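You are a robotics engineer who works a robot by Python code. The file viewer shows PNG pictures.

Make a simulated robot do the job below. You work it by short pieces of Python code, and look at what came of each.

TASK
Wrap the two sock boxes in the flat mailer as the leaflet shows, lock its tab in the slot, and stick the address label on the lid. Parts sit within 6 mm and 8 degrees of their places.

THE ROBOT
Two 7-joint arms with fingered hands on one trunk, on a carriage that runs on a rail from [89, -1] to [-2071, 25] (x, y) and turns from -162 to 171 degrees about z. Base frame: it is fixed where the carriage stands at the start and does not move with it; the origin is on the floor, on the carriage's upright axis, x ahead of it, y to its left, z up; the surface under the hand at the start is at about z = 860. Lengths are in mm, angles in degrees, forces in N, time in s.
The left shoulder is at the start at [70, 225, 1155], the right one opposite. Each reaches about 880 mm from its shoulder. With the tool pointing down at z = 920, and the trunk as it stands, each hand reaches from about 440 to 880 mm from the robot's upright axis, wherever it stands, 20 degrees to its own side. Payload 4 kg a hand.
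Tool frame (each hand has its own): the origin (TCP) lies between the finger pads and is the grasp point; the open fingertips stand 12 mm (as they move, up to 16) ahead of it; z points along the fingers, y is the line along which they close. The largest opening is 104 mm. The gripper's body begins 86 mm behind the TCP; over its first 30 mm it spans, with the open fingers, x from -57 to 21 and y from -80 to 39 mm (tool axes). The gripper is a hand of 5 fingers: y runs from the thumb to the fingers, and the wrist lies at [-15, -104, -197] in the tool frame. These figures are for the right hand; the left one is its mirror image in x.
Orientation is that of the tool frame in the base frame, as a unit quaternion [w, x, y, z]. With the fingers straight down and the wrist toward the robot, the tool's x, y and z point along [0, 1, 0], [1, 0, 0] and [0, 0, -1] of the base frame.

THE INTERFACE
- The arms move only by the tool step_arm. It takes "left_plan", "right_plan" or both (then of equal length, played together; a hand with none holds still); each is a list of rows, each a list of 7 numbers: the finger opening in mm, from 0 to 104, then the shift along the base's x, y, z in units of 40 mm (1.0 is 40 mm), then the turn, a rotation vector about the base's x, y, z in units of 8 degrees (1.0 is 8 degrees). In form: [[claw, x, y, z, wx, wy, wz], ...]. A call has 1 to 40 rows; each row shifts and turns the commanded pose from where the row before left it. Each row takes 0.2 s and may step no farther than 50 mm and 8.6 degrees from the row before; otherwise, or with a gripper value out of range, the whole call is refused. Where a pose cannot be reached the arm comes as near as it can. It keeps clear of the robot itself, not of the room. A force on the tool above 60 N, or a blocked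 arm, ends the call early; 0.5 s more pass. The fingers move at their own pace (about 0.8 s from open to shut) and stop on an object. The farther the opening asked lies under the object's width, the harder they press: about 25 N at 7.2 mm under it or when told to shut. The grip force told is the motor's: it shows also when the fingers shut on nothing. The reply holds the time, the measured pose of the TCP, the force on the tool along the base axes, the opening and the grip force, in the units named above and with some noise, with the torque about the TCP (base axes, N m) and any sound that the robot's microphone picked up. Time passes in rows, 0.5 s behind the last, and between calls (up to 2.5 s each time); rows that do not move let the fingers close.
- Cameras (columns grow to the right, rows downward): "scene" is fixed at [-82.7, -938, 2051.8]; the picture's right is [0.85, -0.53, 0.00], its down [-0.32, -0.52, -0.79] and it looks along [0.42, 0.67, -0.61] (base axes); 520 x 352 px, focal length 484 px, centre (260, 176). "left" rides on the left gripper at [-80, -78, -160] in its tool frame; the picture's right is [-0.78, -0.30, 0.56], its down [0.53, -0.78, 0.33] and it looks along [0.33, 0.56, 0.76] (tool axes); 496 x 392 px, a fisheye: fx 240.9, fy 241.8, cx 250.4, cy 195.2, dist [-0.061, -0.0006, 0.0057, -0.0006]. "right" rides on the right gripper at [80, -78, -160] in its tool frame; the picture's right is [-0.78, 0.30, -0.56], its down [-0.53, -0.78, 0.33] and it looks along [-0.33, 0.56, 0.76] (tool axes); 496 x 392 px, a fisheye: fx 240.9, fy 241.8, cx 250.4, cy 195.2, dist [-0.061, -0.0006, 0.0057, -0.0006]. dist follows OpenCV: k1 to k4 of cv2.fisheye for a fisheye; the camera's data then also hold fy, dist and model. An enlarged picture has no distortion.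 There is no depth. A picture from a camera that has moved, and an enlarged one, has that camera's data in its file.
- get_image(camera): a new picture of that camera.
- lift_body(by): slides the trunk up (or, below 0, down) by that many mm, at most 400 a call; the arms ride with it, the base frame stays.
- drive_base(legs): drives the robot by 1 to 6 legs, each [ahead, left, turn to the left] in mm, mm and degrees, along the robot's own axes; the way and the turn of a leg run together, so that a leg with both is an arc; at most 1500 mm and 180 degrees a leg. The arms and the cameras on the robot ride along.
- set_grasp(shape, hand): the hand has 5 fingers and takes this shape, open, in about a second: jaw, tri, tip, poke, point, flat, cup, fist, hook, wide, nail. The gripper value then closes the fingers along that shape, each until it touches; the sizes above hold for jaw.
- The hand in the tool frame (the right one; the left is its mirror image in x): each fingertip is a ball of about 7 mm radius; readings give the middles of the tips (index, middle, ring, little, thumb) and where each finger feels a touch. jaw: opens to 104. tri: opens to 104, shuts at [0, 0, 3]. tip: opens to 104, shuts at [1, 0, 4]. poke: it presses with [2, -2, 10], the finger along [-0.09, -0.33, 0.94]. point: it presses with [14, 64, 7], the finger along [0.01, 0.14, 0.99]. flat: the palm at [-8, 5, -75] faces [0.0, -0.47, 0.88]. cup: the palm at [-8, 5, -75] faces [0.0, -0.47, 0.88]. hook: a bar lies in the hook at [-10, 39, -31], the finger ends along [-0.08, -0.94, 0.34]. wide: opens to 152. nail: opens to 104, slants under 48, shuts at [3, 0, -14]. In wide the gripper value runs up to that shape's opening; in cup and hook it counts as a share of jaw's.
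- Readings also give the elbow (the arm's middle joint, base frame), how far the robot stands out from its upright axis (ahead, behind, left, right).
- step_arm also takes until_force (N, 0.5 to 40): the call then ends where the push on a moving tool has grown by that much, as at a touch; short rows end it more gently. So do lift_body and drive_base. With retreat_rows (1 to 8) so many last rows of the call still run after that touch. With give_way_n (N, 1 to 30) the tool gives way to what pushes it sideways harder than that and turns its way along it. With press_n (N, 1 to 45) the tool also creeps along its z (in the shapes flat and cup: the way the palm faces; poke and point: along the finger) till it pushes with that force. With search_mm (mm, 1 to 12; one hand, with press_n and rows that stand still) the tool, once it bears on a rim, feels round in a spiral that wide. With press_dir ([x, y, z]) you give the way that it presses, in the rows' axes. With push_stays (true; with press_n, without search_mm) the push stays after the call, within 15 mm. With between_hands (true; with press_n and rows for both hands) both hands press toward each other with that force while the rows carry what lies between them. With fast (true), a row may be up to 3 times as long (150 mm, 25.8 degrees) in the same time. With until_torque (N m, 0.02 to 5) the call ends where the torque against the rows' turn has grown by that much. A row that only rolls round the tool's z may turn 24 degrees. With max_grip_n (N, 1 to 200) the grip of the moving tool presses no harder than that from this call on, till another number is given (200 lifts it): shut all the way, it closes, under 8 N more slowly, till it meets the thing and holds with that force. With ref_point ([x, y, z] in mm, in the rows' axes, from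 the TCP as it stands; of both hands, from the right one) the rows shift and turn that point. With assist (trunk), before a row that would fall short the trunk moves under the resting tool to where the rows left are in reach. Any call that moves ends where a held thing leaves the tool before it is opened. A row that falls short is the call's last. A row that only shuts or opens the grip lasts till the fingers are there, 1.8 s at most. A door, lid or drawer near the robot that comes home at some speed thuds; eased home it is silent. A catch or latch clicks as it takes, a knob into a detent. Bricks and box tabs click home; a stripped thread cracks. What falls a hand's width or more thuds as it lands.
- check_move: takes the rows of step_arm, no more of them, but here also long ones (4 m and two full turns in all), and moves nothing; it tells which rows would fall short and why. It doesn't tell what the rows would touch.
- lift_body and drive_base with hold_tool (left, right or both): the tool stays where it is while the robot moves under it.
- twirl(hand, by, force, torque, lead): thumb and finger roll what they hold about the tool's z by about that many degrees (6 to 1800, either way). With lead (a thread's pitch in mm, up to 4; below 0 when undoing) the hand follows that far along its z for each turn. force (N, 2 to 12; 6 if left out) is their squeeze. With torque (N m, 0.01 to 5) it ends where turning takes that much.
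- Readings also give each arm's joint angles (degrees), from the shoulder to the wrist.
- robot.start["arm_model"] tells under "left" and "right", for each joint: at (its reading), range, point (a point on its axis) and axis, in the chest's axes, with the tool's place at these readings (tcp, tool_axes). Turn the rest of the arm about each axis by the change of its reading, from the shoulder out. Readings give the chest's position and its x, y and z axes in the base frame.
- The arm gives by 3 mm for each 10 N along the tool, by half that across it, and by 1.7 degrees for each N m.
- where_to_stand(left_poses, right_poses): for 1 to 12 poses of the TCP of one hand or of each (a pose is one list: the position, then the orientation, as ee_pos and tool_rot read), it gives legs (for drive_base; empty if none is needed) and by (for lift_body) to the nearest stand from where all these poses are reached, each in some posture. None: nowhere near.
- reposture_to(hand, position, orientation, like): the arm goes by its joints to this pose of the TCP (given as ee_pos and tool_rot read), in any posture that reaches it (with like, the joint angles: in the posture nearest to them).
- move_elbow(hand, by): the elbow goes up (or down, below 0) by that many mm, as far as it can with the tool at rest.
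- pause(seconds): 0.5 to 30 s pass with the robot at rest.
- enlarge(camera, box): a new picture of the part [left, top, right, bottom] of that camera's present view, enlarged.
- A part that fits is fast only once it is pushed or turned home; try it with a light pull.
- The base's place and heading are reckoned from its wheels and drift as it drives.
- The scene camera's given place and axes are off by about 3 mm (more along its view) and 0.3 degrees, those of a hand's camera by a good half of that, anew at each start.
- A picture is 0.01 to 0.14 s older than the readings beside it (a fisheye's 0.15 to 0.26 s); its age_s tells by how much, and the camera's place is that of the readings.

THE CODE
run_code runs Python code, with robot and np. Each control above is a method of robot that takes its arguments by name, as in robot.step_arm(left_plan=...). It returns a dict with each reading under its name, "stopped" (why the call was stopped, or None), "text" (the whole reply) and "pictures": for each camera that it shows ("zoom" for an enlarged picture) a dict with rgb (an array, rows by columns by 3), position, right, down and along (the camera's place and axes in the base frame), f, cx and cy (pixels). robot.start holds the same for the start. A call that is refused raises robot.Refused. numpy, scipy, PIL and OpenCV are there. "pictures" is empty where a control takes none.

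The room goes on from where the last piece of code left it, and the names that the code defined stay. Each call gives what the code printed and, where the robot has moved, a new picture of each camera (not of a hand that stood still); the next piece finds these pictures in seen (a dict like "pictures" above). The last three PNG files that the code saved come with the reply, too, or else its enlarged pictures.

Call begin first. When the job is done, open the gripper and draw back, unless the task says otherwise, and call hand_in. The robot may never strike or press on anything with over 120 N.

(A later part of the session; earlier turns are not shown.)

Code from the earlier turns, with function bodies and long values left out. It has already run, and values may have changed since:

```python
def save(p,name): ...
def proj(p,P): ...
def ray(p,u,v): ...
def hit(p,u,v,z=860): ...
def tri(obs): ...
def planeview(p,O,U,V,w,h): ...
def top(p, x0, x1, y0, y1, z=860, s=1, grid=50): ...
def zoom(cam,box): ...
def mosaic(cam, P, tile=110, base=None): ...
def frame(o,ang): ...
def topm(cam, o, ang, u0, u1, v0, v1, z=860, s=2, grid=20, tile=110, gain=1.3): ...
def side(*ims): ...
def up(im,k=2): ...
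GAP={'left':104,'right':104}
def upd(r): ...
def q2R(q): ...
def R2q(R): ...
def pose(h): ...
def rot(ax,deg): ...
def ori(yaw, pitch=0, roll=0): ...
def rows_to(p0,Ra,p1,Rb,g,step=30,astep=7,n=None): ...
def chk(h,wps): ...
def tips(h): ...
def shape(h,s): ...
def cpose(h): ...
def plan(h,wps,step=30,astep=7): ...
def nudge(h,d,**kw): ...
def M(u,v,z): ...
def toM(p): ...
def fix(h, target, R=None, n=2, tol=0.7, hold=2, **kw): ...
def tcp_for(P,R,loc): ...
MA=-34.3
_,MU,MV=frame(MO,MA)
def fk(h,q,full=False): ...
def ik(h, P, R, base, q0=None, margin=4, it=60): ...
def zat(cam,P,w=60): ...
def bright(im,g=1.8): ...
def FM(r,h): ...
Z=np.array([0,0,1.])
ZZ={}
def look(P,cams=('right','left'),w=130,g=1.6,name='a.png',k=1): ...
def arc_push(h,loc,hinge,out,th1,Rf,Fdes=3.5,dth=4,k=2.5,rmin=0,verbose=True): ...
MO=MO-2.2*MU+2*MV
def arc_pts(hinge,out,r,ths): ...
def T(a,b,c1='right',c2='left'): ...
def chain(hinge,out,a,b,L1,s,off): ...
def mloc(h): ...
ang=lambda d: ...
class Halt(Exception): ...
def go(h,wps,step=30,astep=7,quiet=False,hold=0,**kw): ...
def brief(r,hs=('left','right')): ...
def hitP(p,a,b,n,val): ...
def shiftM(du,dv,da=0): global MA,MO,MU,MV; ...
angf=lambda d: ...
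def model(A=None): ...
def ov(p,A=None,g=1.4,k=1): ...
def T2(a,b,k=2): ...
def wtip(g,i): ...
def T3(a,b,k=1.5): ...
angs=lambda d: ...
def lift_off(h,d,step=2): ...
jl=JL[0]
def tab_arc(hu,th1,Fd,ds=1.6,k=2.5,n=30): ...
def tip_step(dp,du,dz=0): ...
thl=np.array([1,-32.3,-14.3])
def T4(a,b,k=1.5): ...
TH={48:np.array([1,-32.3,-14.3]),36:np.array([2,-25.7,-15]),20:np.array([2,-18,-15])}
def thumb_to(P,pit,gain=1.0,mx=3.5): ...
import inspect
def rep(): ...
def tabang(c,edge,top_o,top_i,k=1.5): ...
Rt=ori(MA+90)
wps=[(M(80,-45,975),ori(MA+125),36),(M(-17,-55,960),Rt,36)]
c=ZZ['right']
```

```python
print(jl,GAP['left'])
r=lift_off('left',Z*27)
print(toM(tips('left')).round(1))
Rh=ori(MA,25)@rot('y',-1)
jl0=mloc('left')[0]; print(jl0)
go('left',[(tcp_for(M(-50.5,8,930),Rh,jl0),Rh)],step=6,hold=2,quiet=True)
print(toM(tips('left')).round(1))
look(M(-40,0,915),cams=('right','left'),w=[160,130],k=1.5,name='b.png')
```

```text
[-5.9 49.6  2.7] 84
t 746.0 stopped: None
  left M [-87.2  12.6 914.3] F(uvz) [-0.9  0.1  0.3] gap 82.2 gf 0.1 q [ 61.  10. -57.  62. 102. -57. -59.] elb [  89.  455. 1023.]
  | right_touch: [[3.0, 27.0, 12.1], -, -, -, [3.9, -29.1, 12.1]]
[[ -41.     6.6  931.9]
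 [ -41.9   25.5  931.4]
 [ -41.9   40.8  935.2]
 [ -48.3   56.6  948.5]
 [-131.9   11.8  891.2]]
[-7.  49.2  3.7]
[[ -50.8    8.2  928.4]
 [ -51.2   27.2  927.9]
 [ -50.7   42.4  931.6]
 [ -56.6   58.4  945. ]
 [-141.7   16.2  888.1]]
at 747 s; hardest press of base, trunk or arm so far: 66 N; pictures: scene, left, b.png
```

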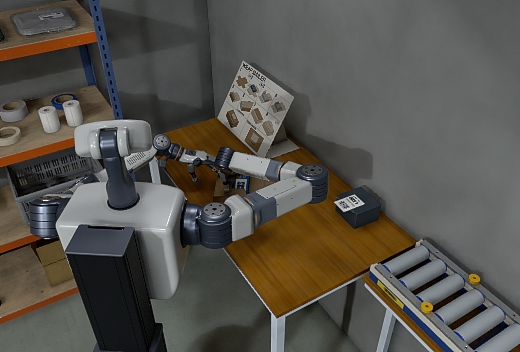

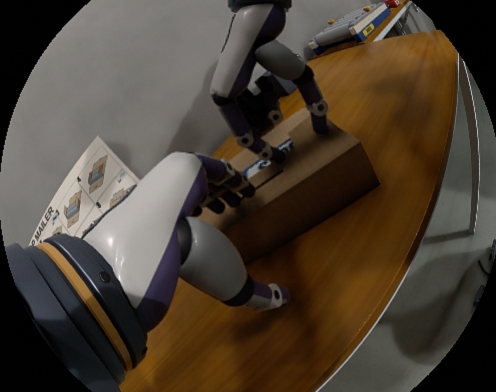

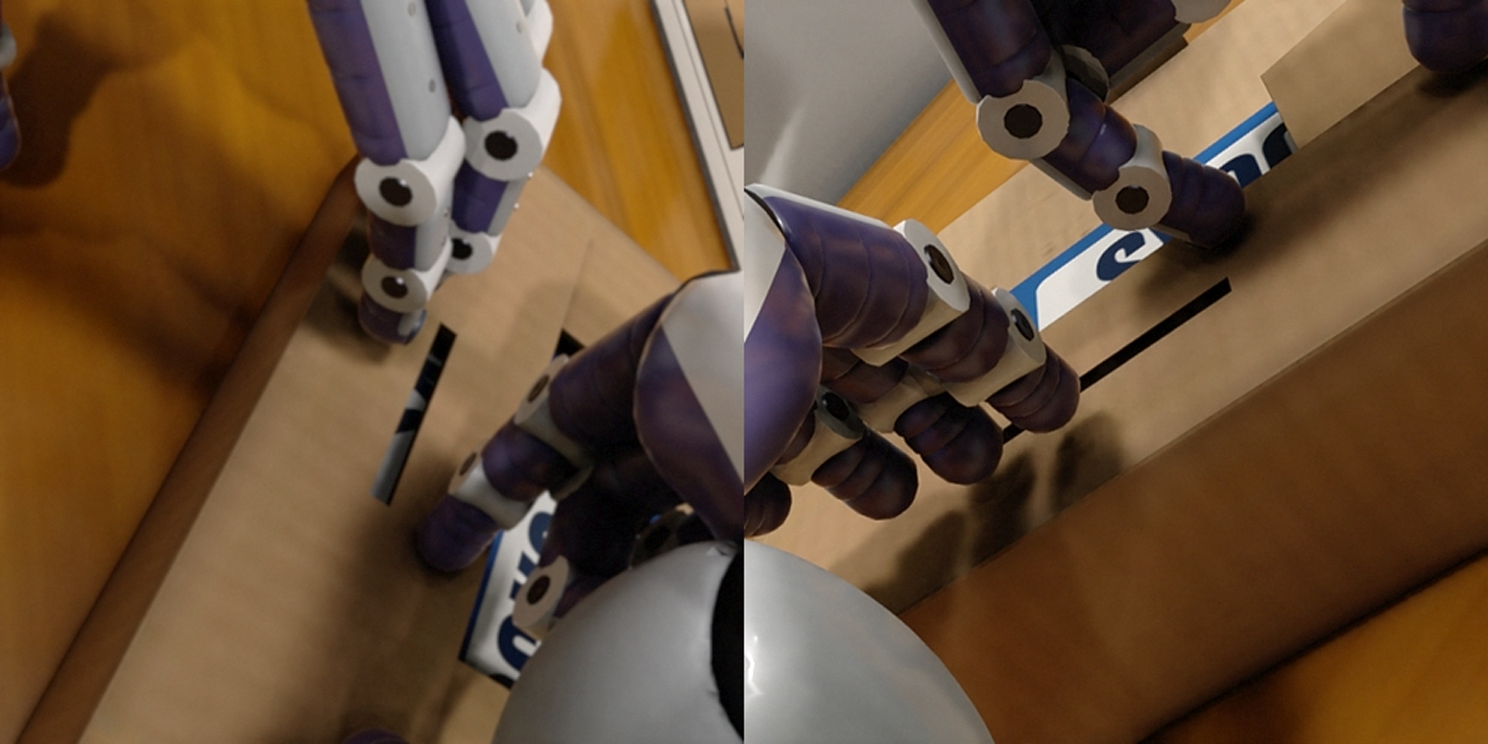

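```python
print(T4((373,497),(1230,293)),T4((389,505),(1227,277)))
c=ZZ['right']
for n,px,z in [('top edge',(92,730),915),('top edge',(328,275),915),('bottom edge',(22,725),860),('bottom edge',(340,180),860)]:
    print(n,toM(hit(c,px[0]/1.5,px[1]/1.5,z)).round(1))
r=nudge('left',-Z*10,step=2,until_force=3)
r=go('left',[(None,None)],hold=6,press_n=20,press_dir=[0,0,-1],push_stays=True)
print(toM(tips('left')).round(1))
r=lift_off('right',Z*8)
print(toM(tips('left')).round(1))
r=nudge('right',Z*30,step=8,hold=1)
print(toM(tips('left')).round(1))
look(M(-30,0,915),cams=('right','left'),w=[160,130],k=1.5,name='b.png')
```

```text
(array([-31.8, -24.4, 910.8]), array([0.8, 0.8])) (array([-28.3, -25.1, 912.1]), array([1.1, 1.1]))
top edge [-63.  -93.7 915. ]
top edge [-63.7  17.1 915. ]
bottom edge [-65.7 -86.2 860. ]
bottom edge [-63.8 100.5 860. ]
t 748.9 stopped: None
  left M [-96.9  14.  903.7] F(uvz) [-1.2 -0.6  2. ] gap 82.1 gf 0.1 q [ 60.  10. -56.  59. 103. -60. -63.] elb [  88.  452. 1020.]
  | left_touch: [-, [14.2, 51.2, 11.7], -, -, -]
  | right_touch: [[2.9, 31.0, 13.6], -, -, -, [3.8, -34.6, 12.9]]
t 750.9 stopped: None
  left M [-97.   14.2 900.5] F(uvz) [-3.6 -0.8 14.7] gap 82.2 gf 0.1 q [ 59.   9. -55.  58. 104. -59. -66.] elb [  88.  446. 1012.]
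  | left_touch: [[-6.3, 46.6, 8.0], [11.3, 53.4, 11.0], -, -, -]
  | right_touch: [[3.2, 27.4, 11.9], -, -, -, [3.5, -27.9, 12.6]]
[[ -51.7    6.6  919.9]
 [ -49.5   24.6  921.7]
 [ -51.8   40.8  923.5]
 [ -58.3   56.7  936.8]
 [-140.8   15.   875.6]]
t 752.4 stopped: None
  right M [-16.  -56.8 931.2] F(uvz) [ 0.  -0.6 -0.2] gap 36.6 gf 0.1 q [ 85.  52. -94. 118.  49. -70.  72.] elb [ 646.  -50. 1157.]
  | left_touch: [[-6.9, 45.6, 8.5], [10.9, 51.4, 11.9], -, -, -]
[[ -52.3   10.   919.7]
 [ -50.5   26.4  920.2]
 [ -51.7   42.8  923.5]
 [ -58.2   58.6  936.8]
 [-140.5   17.1  875.4]]
t 753.9 stopped: None
  right M [-17.4 -59.  961.3] F(uvz) [ 0.1 -0.1  0. ] gap 36.6 gf 0.1 q [ 88.  53. -91. 118.  53. -73.  70.] elb [ 647.  -53. 1169.]
  | left_touch: [[-6.3, 45.7, 9.0], [11.9, 50.7, 12.1], -, -, -]
[[ -51.8    9.7  919.9]
 [ -50.    26.1  920.4]
 [ -51.2   42.5  923.8]
 [ -57.7   58.3  937.1]
 [-140.    16.9  875.6]]
at 754 s; hardest press of base, trunk or arm so far: 66 N; pictures: scene, right, left, b.png
```

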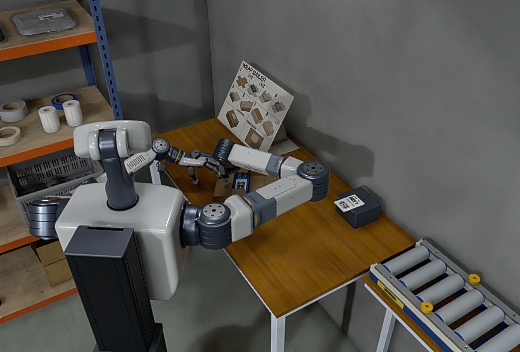

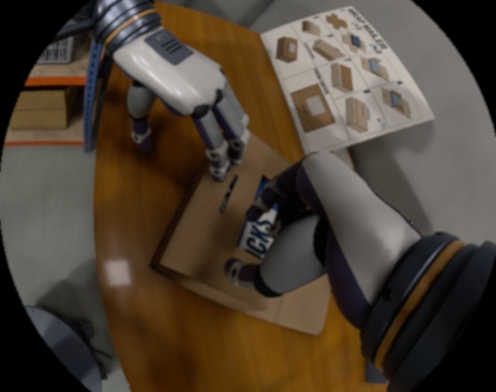

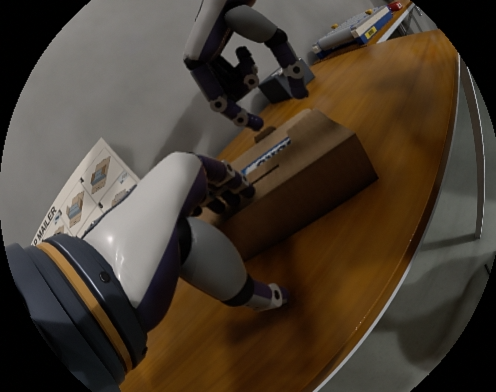

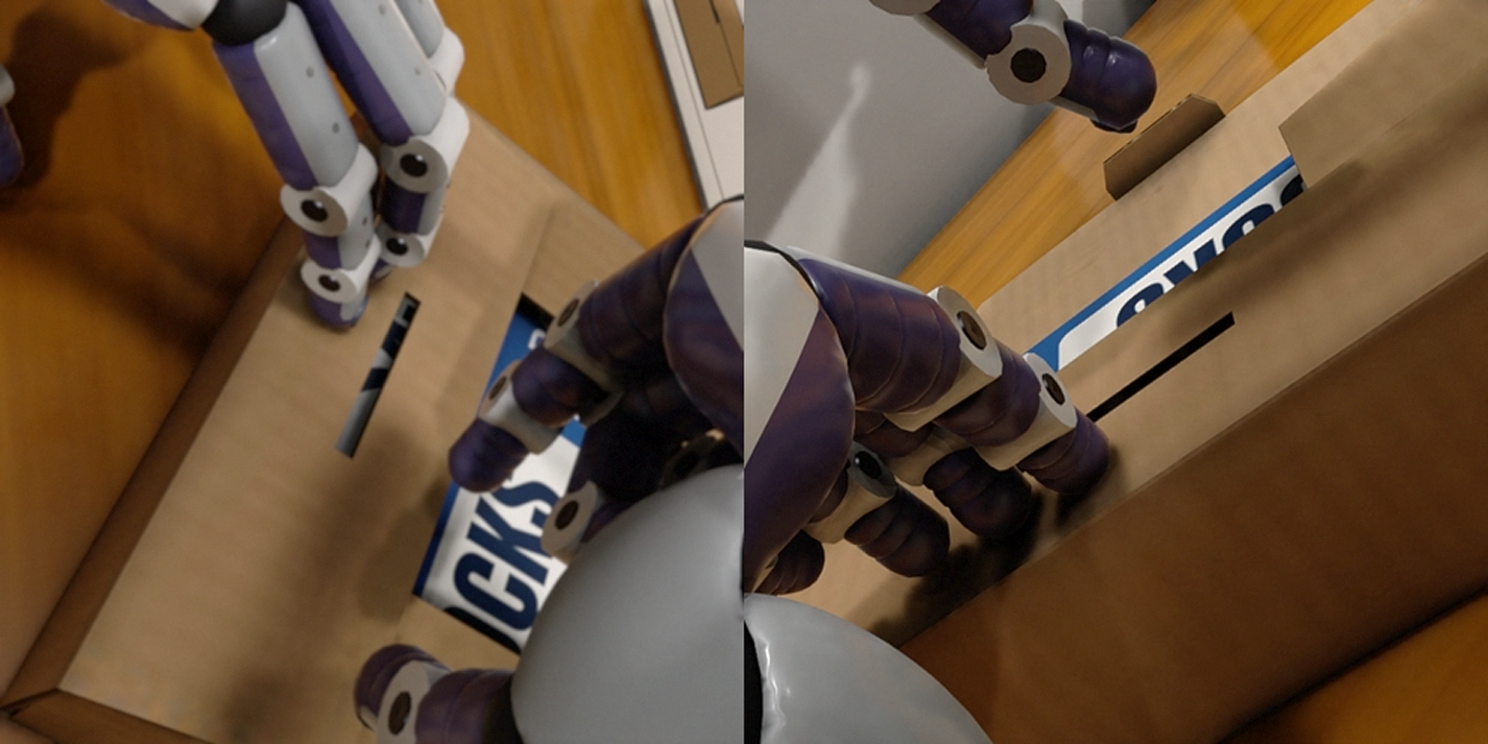

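```python
print(T4((336,448),(1236,324)),T4((352,457),(1232,311)),T4((413,594),(1308,187)))
c=ZZ['right']
for n,px,z in [('slot near front',(336,448),915),('slot near rear',(352,457),915),('slot far front',(406,292),915),('slot far rear',(419,300),915),('top corner',(59,688),915),('top edge',(300,250),915),('bottom corner',(2,707),860),('bottom edge',(280,225),860),('panel edge',(413,594),915),('panel edge2',(521,293),915)]:
    print(n,toM(hit(c,px[0]/1.5,px[1]/1.5,z)).round(1))
r=upd(robot.pause(seconds=0.5)); brief(r)
```

```text
(array([-34. , -25.7, 912.7]), array([0.3, 0.3])) (array([-29.5, -25.9, 913.3]), array([0.3, 0.3])) (array([ -0.9, -48. , 912.4]), array([0., 0.]))
slot near front [-34.6 -26.6 915. ]
slot near rear [-30.  -26.4 915. ]
slot far front [-34.7  24.9 915. ]
slot far rear [-30.4  25.3 915. ]
top corner [ -64.8 -101.2  915. ]
top edge [-65.   16.3 915. ]
bottom corner [ -65.2 -100.3  860. ]
bottom edge [-65.5  61.2 860. ]
panel edge [ -2.1 -49.1 915. ]
panel edge2 [ -2.5  49.5 915. ]
t 754.4 stopped: None
  left M [-96.3  16.  900.6] F(uvz) [-1.5 -1.2 21.2] gap 82.2 gf 0.1 q [ 59.   9. -55.  58. 104. -59. -66.] elb [  88.  446. 1012.]
  right M [-17.4 -59.  961.2] F(uvz) [ 0.2 -0.1  0.1] gap 36.6 gf 0.1 q [ 88.  53. -91. 118.  53. -73.  70.] elb [ 647.  -53. 1169.]
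  | left_touch: [[-5.9, 46.0, 9.0], [11.4, 51.6, 11.5], -, -, -]
at 754 s; hardest press of base, trunk or arm so far: 66 N; pictures: scene
```

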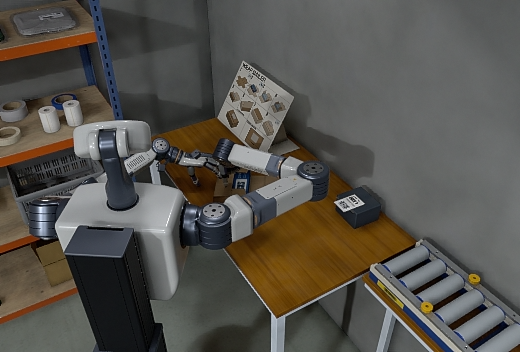

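```python
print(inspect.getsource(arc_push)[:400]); print(thl,TH)
wps=[(M(80,-50,975),ori(MA+125),36),(M(170,-60,950),ori(MA+165,3),36)]
chk('right',wps)
r=go('right',wps,step=20,astep=6,quiet=True)
shape('right','nail')
r=go('right',[(None,None,44)],hold=4,quiet=True)
print(mloc('right'))
thl=mloc('right')[4]
R1=ori(MA+178,9)@rot('y',-5)
wps=[(tcp_for(M(226,-60,890),R1,thl),R1,44)]
chk('right',wps+[(tcp_for(M(226,-60,866),R1,thl),R1,44)])
r=go('right',wps,step=15,astep=6,hold=2)
print(toM(tips('right')).round(1))
look(M(210,-55,870),cams=('right','left'),w=[130,80],k=1.5,name='b.png')
```

```text
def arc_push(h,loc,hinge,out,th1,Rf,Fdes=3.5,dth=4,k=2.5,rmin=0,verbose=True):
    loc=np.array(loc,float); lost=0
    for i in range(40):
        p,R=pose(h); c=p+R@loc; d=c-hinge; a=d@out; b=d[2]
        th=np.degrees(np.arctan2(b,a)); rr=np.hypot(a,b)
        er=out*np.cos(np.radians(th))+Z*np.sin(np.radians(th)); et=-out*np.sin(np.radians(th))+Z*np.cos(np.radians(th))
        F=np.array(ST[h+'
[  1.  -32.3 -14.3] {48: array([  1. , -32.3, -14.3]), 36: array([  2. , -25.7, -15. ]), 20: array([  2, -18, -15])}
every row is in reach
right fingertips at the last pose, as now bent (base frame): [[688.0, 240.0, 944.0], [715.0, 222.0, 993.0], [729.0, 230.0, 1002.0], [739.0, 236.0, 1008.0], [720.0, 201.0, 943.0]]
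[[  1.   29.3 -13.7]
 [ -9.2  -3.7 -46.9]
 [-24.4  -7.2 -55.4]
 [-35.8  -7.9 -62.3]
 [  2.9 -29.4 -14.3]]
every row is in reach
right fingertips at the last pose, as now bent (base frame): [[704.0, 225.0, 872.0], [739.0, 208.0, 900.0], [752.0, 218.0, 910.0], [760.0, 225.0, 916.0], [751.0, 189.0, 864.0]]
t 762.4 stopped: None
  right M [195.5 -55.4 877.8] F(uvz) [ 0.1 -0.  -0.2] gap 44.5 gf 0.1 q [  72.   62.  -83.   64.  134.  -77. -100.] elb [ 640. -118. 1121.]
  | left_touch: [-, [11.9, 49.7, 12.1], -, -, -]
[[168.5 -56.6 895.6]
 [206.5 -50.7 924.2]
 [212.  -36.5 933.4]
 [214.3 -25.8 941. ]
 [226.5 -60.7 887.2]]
at 762 s; hardest press of base, trunk or arm so far: 66 N; pictures: scene, right, b.png
```

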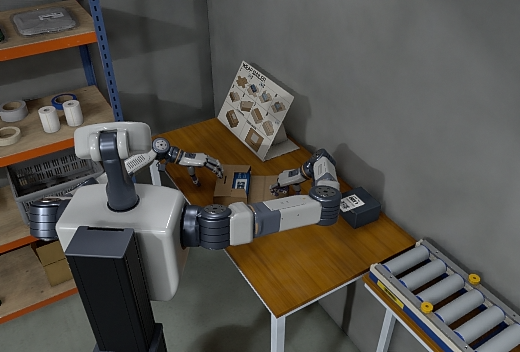

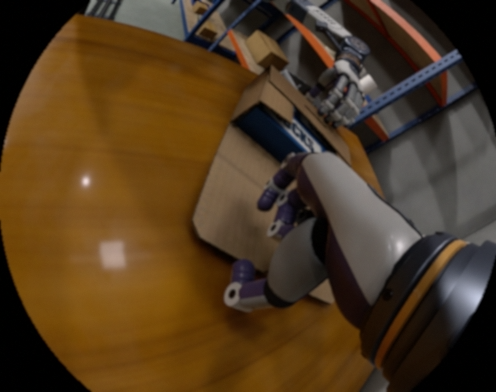

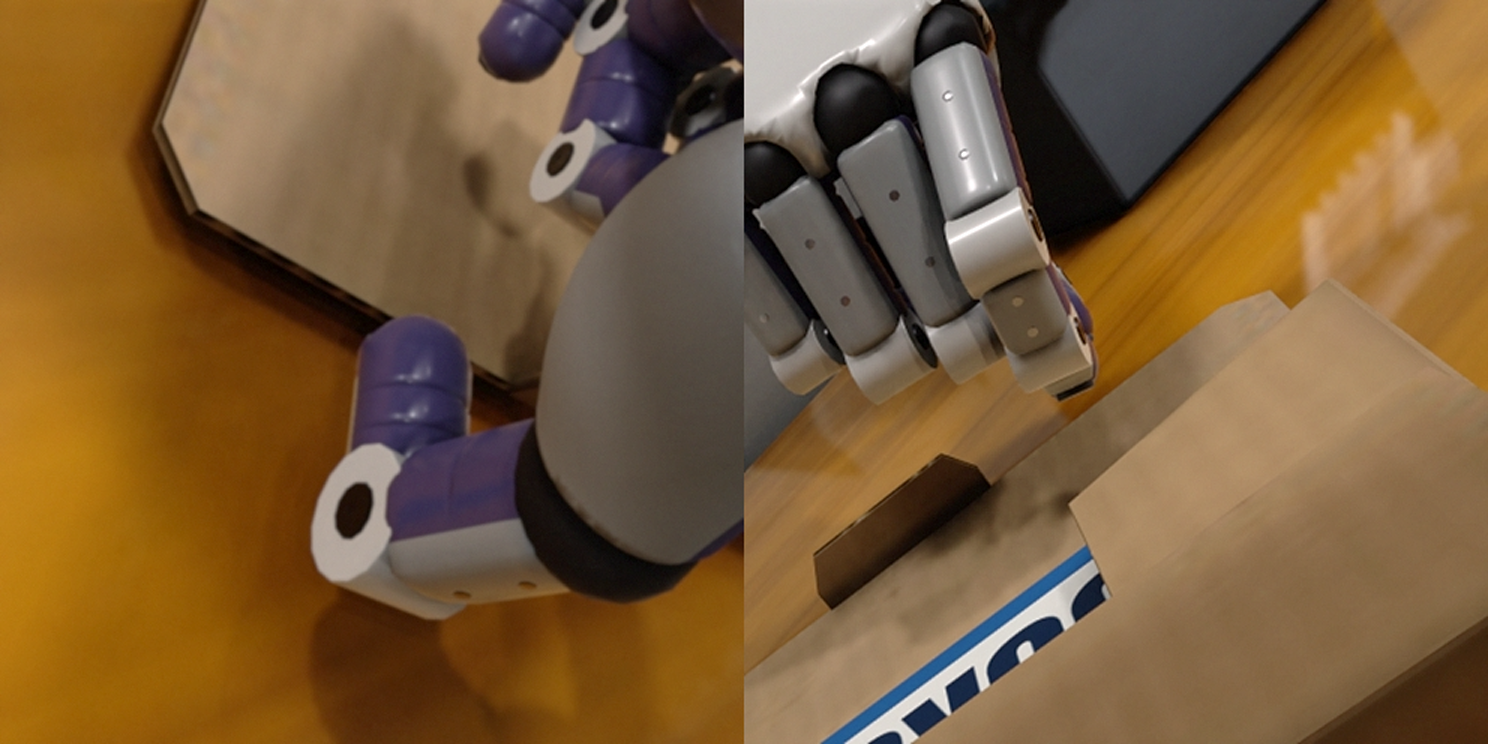

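```python
print(T4((196,208),(1227,303)),T4((163,125),(1272,291)))
r=nudge('right',-Z*12,step=4,quiet=True)
r=nudge('right',-Z*12,step=2,until_force=2)
print(toM(tips('right')).round(1))
look(M(210,-55,870),cams=('right','left'),w=[130,80],k=1.5,name='b.png')
```

```text
(array([209.3, -93.9, 870.8]), array([0.4, 0.4])) (array([ 199.2, -102.7,  869.6]), array([0.2, 0.2]))
t 765.2 stopped: stopped in row 6 (right hand): the force on the tool changed by as much as was asked; the commanded pose now lies on the row's line, as far along as the tool got
  right M [195.  -53.9 858.6] F(uvz) [-0.4 -0.1  1.4] gap 44.1 gf 0.1 q [  70.   61.  -83.   63.  134.  -76. -102.] elb [ 640. -109. 1110.]
  | left_touch: [-, [11.0, 49.9, 12.1], -, -, -]
  | right_touch: [[4.2, 26.0, -5.7], -, -, -, [1.0, -31.8, -7.2]]
[[168.5 -54.8 877. ]
 [205.9 -49.2 905. ]
 [211.4 -35.  914.2]
 [213.7 -24.3 921.8]
 [226.9 -57.2 869.1]]
at 765 s; hardest press of base, trunk or arm so far: 66 N; pictures: scene, right, b.png
```

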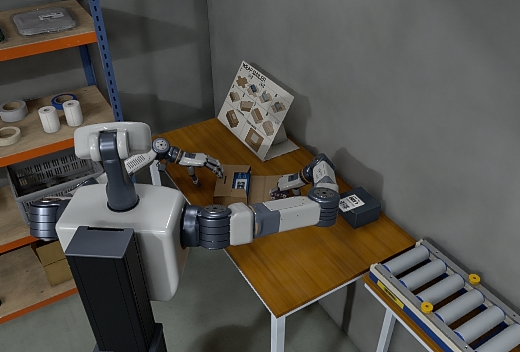

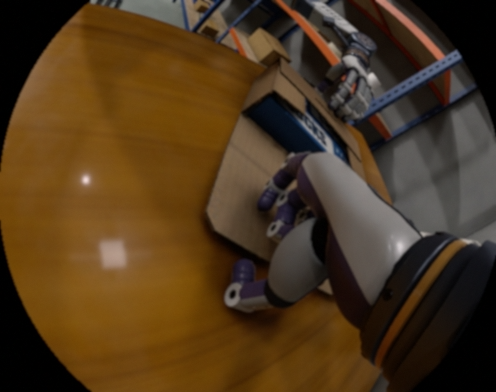

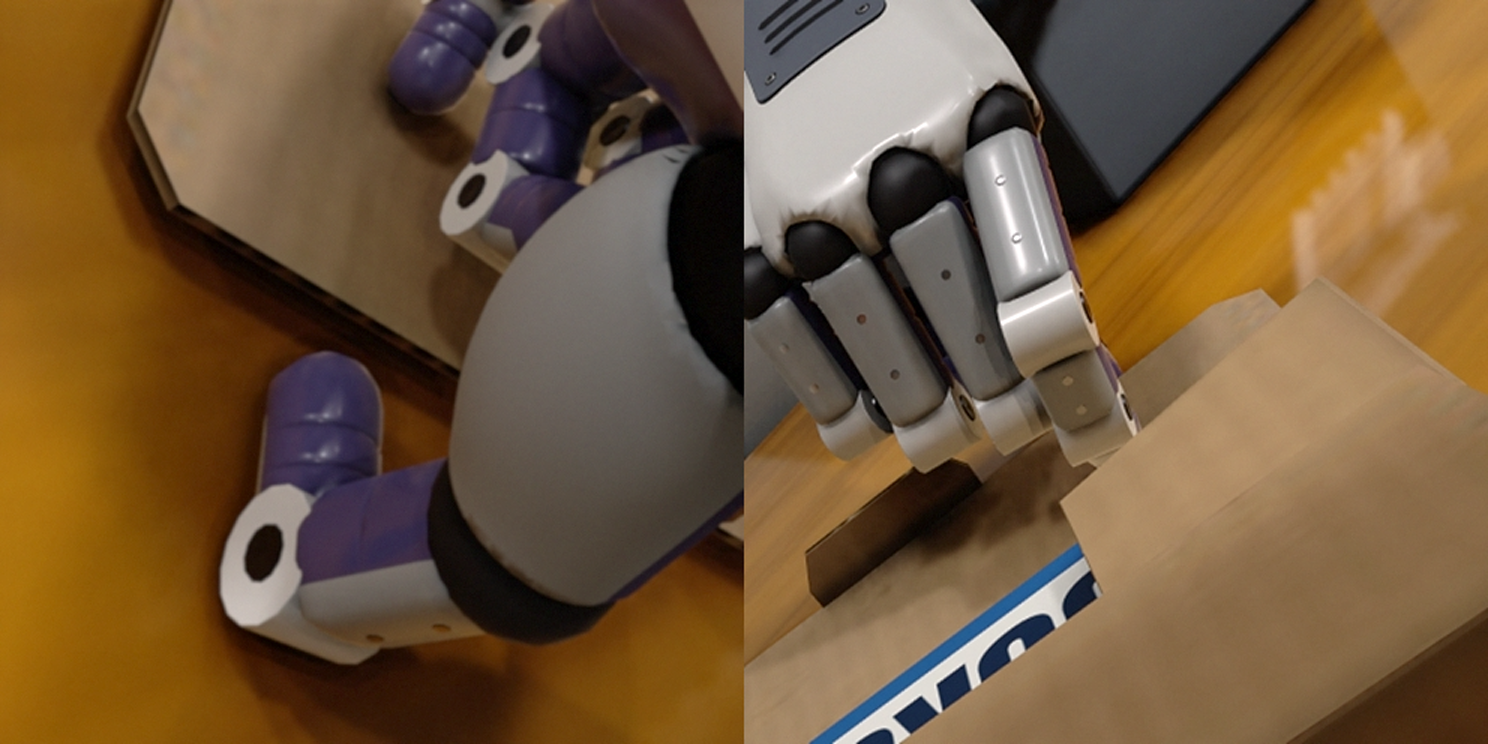

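```python
nudge('right',Z*0.8,step=2,quiet=True)
r=nudge('right',-MU*16,step=2,until_force=2.5)
print(toM(tips('right')).round(1))
H=M(63.25,-58,861.5)
thl=mloc('right')[4]
arc_push('right',thl,H,MU,20,lambda t: ori(MA+178,9)@rot('y',-5),Fdes=2.5,dth=3,k=2.5,rmin=135)
print(toM(tips('right')).round(1))
look(tips('right')[4],cams=('right','left'),w=[130,80],k=1.5,name='b.png')
```

```text
t 767.6 stopped: stopped in row 8 (right hand): the force on the tool changed by as much as was asked; the commanded pose now lies on the row's line, as far along as the tool got
  right M [187.7 -55.8 859. ] F(uvz) [ 2.9 -0.2  0.4] gap 44.0 gf 0.1 q [  70.   62.  -82.   65.  133.  -74. -100.] elb [ 639. -115. 1113.]
  | left_touch: [-, [11.0, 50.3, 11.2], -, -, -]
  | right_touch: [-, -, -, -, [1.2, -22.8, -14.1]]
[[161.2 -56.6 877.4]
 [198.7 -51.1 905.4]
 [204.2 -36.9 914.5]
 [206.5 -26.2 922.2]
 [219.6 -59.2 869.4]]
th 2.9 r 156.6 Fr 2.9 Ft 0.3 [[1.2, -22.8, -14.1]]
th 4.8 r 154.6 Fr 1.4 Ft 0.2 [[0.8, -22.8, -15.1]]
th 8.3 r 155.4 Fr 1.5 Ft -0.3 [[1.2, -23.2, -14.7]]
th 10.4 r 155.6 Fr 1.2 Ft -0.2 [[1.8, -22.9, -13.3]]
th 14.1 r 155.6 Fr 1.4 Ft 0.4 [[3.4, -25.1, -9.9]]
th 16.5 r 154.9 Fr 1.9 Ft -0.4 [[4.7, -23.7, -10.0]]
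th 20.0 r 154.1 Fr 0.5 Ft -1.8 [[4.9, -25.4, -9.6]]
[[149.6 -56.1 922.2]
 [187.2 -50.6 950.2]
 [192.6 -36.4 959.4]
 [194.9 -25.7 967. ]
 [208.  -58.5 914.2]]
at 774 s; hardest press of base, trunk or arm so far: 66 N; pictures: scene, right, b.png
```

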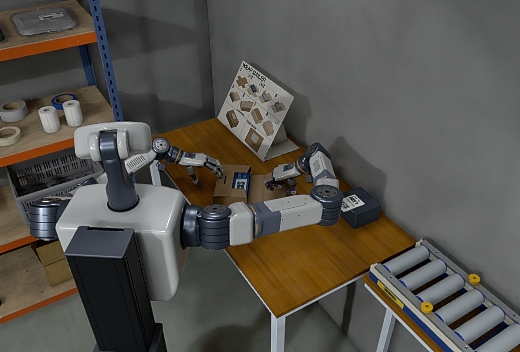

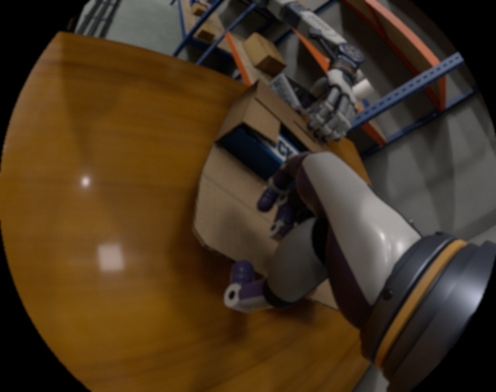

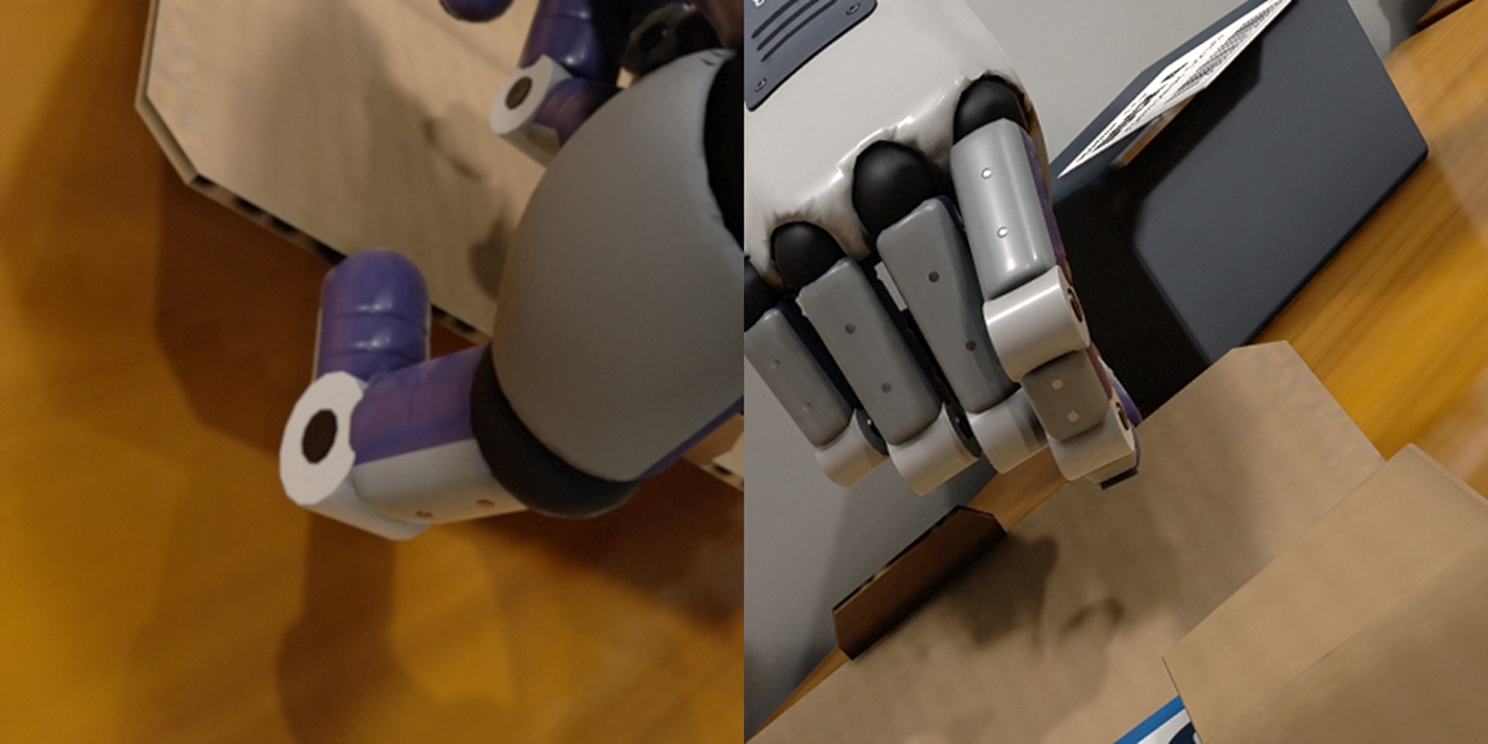

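```python
arc_push('right',thl,H,MU,45,lambda t: ori(MA+178,9+np.clip((t-20)*0.6,0,16))@rot('y',-5),Fdes=3.5,dth=2.5,k=2.0,rmin=135)
print(toM(tips('right')).round(1))
look(tips('right')[4],cams=('right','left'),w=[130,80],k=1.5,name='b.png')
```

```text
th 20.0 r 154.1 Fr 0.5 Ft -1.8 [[4.9, -25.4, -9.6]]
th 22.8 r 154.0 Fr 1.3 Ft -0.9 [[3.2, -24.5, -10.0]]
th 25.1 r 153.6 Fr 0.7 Ft -1.9 [[4.8, -24.9, -9.1]]
th 27.7 r 153.2 Fr 2.1 Ft 0.5 [[-0.4, -25.1, -8.1]]
th 29.9 r 153.3 Fr 2.5 Ft -1.4 [[-0.7, -25.6, -7.4]]
th 32.7 r 152.4 Fr 3.1 Ft -1.5 [[-0.3, -24.9, -7.1]]
th 35.0 r 151.4 Fr 2.4 Ft -2.1 [[0.0, -24.3, -7.3]]
th 37.6 r 150.3 Fr 1.4 Ft -1.0 [[-1.0, -24.7, -6.8]]
th 40.4 r 151.3 Fr 2.0 Ft -1.2 [[-1.0, -23.6, -8.1]]
th 42.5 r 149.9 Fr 1.6 Ft -2.5 [[-1.3, -24.0, -8.2]]
th 44.7 r 149.2 Fr 2.3 Ft -0.7 [[0.0, -24.5, -7.7]]
[[ 115.   -58.1  989.5]
 [ 158.6  -52.6 1006.7]
 [ 166.2  -38.4 1014.3]
 [ 170.3  -27.8 1021.3]
 [ 168.8  -61.7  966.4]]
at 782 s; hardest press of base, trunk or arm so far: 66 N; pictures: scene, right, b.png
```

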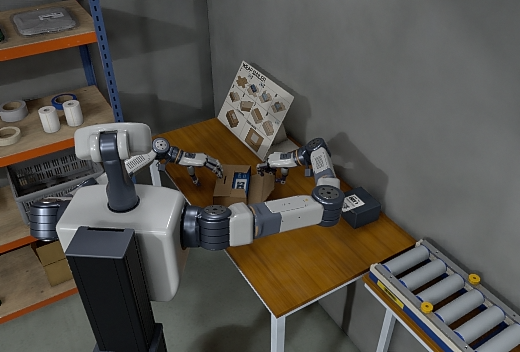

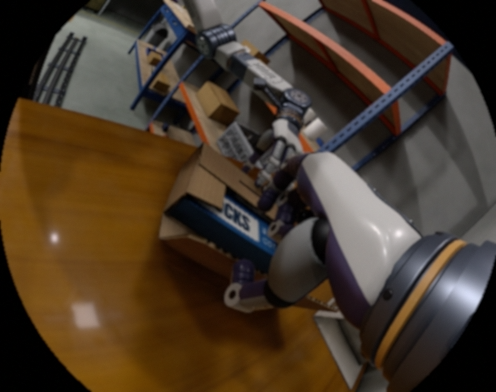

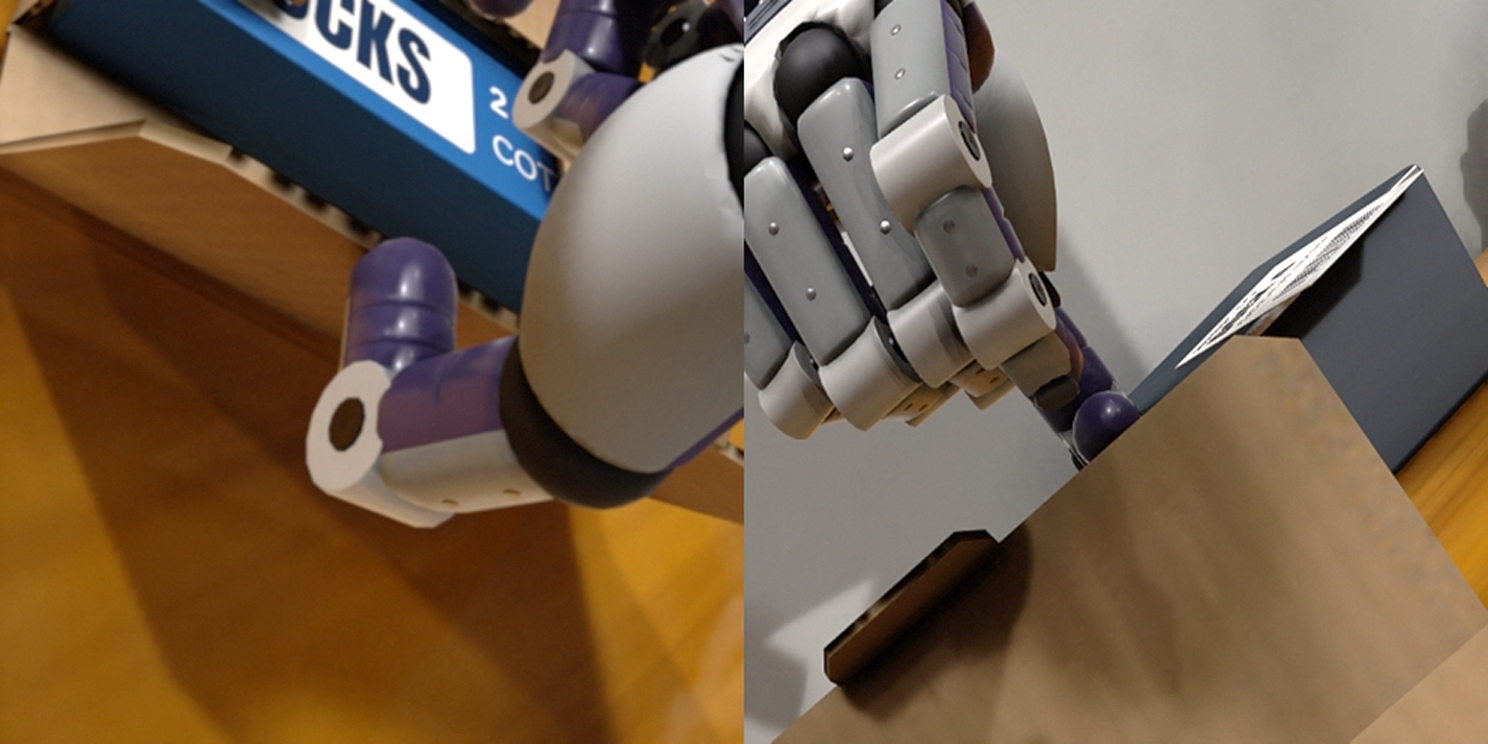

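```python
arc_push('right',thl,H,MU,72,lambda t: ori(MA+178,24)@rot('y',-5),Fdes=3.0,dth=2.5,k=2.0,rmin=138)
print(toM(tips('right')).round(1))
look(tips('right')[4],cams=('right','left'),w=[130,130],k=1.5,name='b.png')
save(up(bright(zat('scene',M(80,0,920),110),1.3),1.5),'c.png')
```

```text
th 44.7 r 149.2 Fr 2.3 Ft -0.7 [[0.0, -24.5, -7.7]]
th 47.5 r 149.7 Fr 0.0 Ft -1.9 [[-2.3, -24.9, -7.3]]
th 50.0 r 148.1 Fr 1.1 Ft -1.8 [[-2.1, -23.8, -6.9]]
th 52.3 r 149.1 Fr 1.9 Ft -1.8 [[-1.4, -24.7, -7.4]]
th 55.0 r 147.6 Fr 1.4 Ft -2.0 [[-2.5, -23.8, -7.7]]
th 57.9 r 147.2 Fr 1.0 Ft -1.5 [[-2.3, -24.8, -7.0]]
th 59.7 r 146.5 Fr 1.0 Ft -0.3 [[-2.1, -25.0, -5.9]]
th 62.3 r 145.4 Fr 1.0 Ft -1.7 [[-1.8, -24.2, -7.0]]
th 64.8 r 145.4 Fr 1.2 Ft -1.0 [[-2.1, -24.8, -6.8]]
th 67.4 r 145.1 Fr 1.2 Ft -2.6 [[-2.0, -26.3, -6.8]]
th 70.0 r 144.4 Fr 0.5 Ft -1.1 [[-2.9, -24.3, -5.9]]
th 72.4 r 143.9 Fr 0.1 Ft -0.1 [[-1.8, -24.1, -7.1]]
[[  52.4  -56.6 1021.5]
 [  95.9  -51.2 1038.9]
 [ 103.5  -37.1 1046.5]
 [ 107.7  -26.5 1053.5]
 [ 106.   -58.8  998.5]]
at 792 s; hardest press of base, trunk or arm so far: 66 N; pictures: scene, right, b.png, c.png
```

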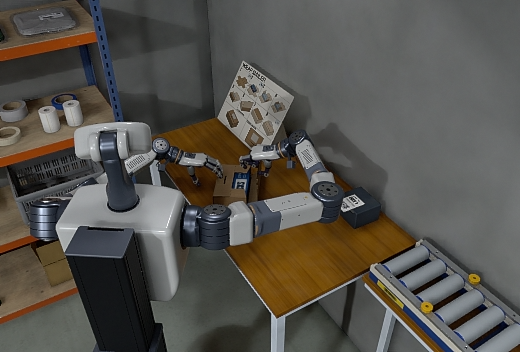

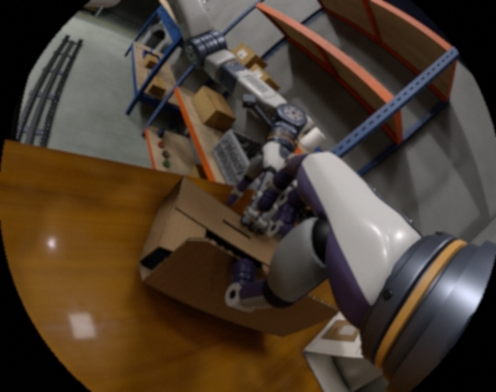

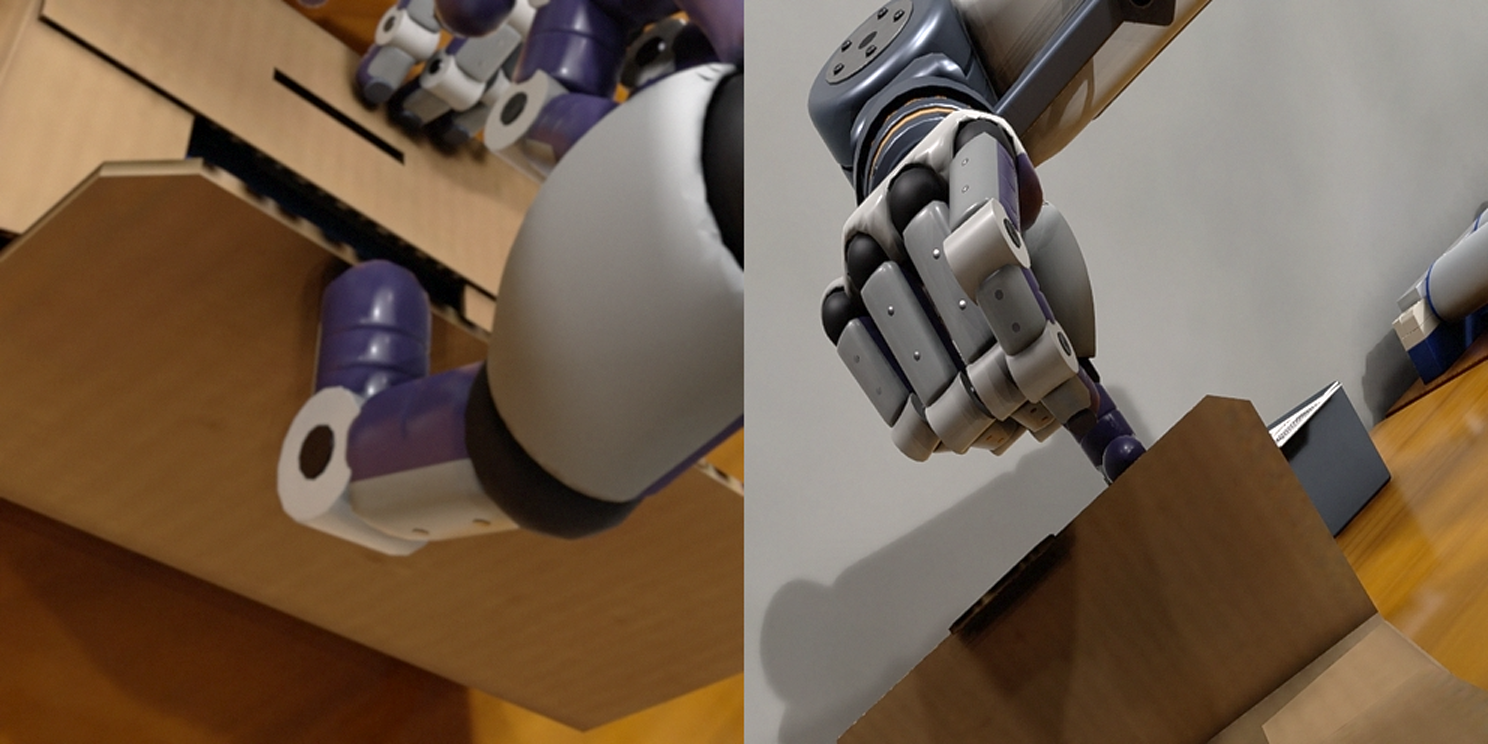

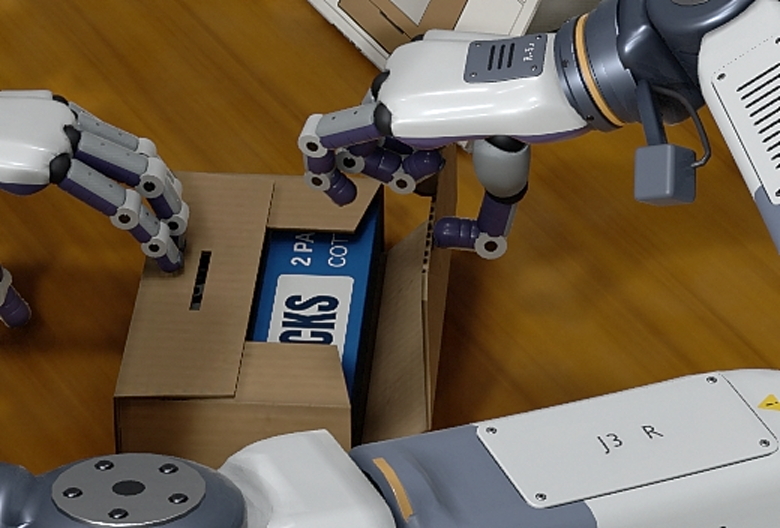

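```python
e1=T4((202,160),(1211,395)); e2=T4((103,162),(1251,401)); print(e1,e2)
def ab_from_edge(u,z,L2=95.3):
    x=u-63.25; y=z-861.5; r=np.hypot(x,y); cb=np.clip((r*r-55**2-L2**2)/(2*55*L2),-1,1); b=np.arccos(cb)
    a=np.arctan2(y,x)-np.arctan2(L2*np.sin(b),55+L2*np.cos(b)); return np.degrees(a),np.degrees(b)
print(ab_from_edge(e1[0][0]+1.5,e1[0][2]))
c=ZZ['left']
d=ray(c,(1378-744)/1.5,612/1.5); o=toM(np.array(c['position'])); dm=np.array([d@MU,d@MV,d[2]]); print('crease near end',o+dm*(-101-o[1])/dm[1])
```

```text
(array([ 94. , -93. , 995.8]), array([1.8, 1.8])) (array([  93.9, -102.5,  985.8]), array([1.3, 1.3]))
(np.float64(45.40843687280108), np.float64(48.39136463498066))
crease near end [  75.9 -101.   908.2]
at 792 s; hardest press of base, trunk or arm so far: 66 N; pictures: none, as the robot has not moved
```

```python
thl=mloc('right')[4]; print(thl)
H=M(63.25,-58,861.5)
def th_at(a,b,s,pit,off=8.8):
    R=ori(MA+178,pit)@rot('y',-5); return (tcp_for(chain(H,MU,a,b,55,s,off),R,thl),R)
t0=tips('right')[4]; R=cpose('right')[1]
go('right',[(tcp_for(t0-Z*17-MU*1.5,R,thl),R)],step=4,quiet=True); rep()
print(toM(chain(H,MU,51,40,55,78,8.8)))
wps=[th_at(a,40,77,p) for a,p in [(55,22),(60,20),(65,18),(70,16),(75,14)]]
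chk('right',wps)
for w in wps:
    go('right',[w],step=6,astep=3,quiet=True); rep()
look(tips('right')[4],cams=('right','left'),w=[130,150],k=1.5,name='b.png')
save(up(bright(zat('scene',M(60,0,920),110),1.3),1.5),'c.png')
```

```text
[  1.  -29.5 -14.9]
[104.5 -58.5 982.6] [1.9 0.3 1.2] [None, None, None, None, [-3.7, -24.8, -7.0]] gap 43.9
[105.3 -58.  982.4]
every row is in reach
right fingertips at the last pose, as now bent (base frame): [[562.0, 324.0, 1002.0], [599.0, 306.0, 1026.0], [612.0, 315.0, 1036.0], [620.0, 322.0, 1042.0], [608.0, 290.0, 988.0]]
[ 97.8 -58.4 984.8] [ 1.3 -0.8  0.8] [None, None, None, None, [-2.9, -25.4, -7.1]] gap 43.9
[ 86.4 -58.3 986.6] [1.8 0.3 0.4] [None, None, None, None, [-1.5, -24.8, -7.5]] gap 44.2
[ 74.2 -58.7 988.6] [ 1.7 -0.9  0.3] [None, None, None, None, [-1.7, -25.0, -7.6]] gap 44.0
[ 61.7 -57.2 988.8] [ 1.4 -1.5  1. ] [None, None, None, None, [-1.9, -25.1, -7.0]] gap 44.0
[ 51.  -58.5 989.2] [1.2 0.4 2.4] [None, None, None, None, [-1.5, -24.2, -7.2]] gap 43.3
at 797 s; hardest press of base, trunk or arm so far: 66 N; pictures: scene, right, b.png, c.png
```

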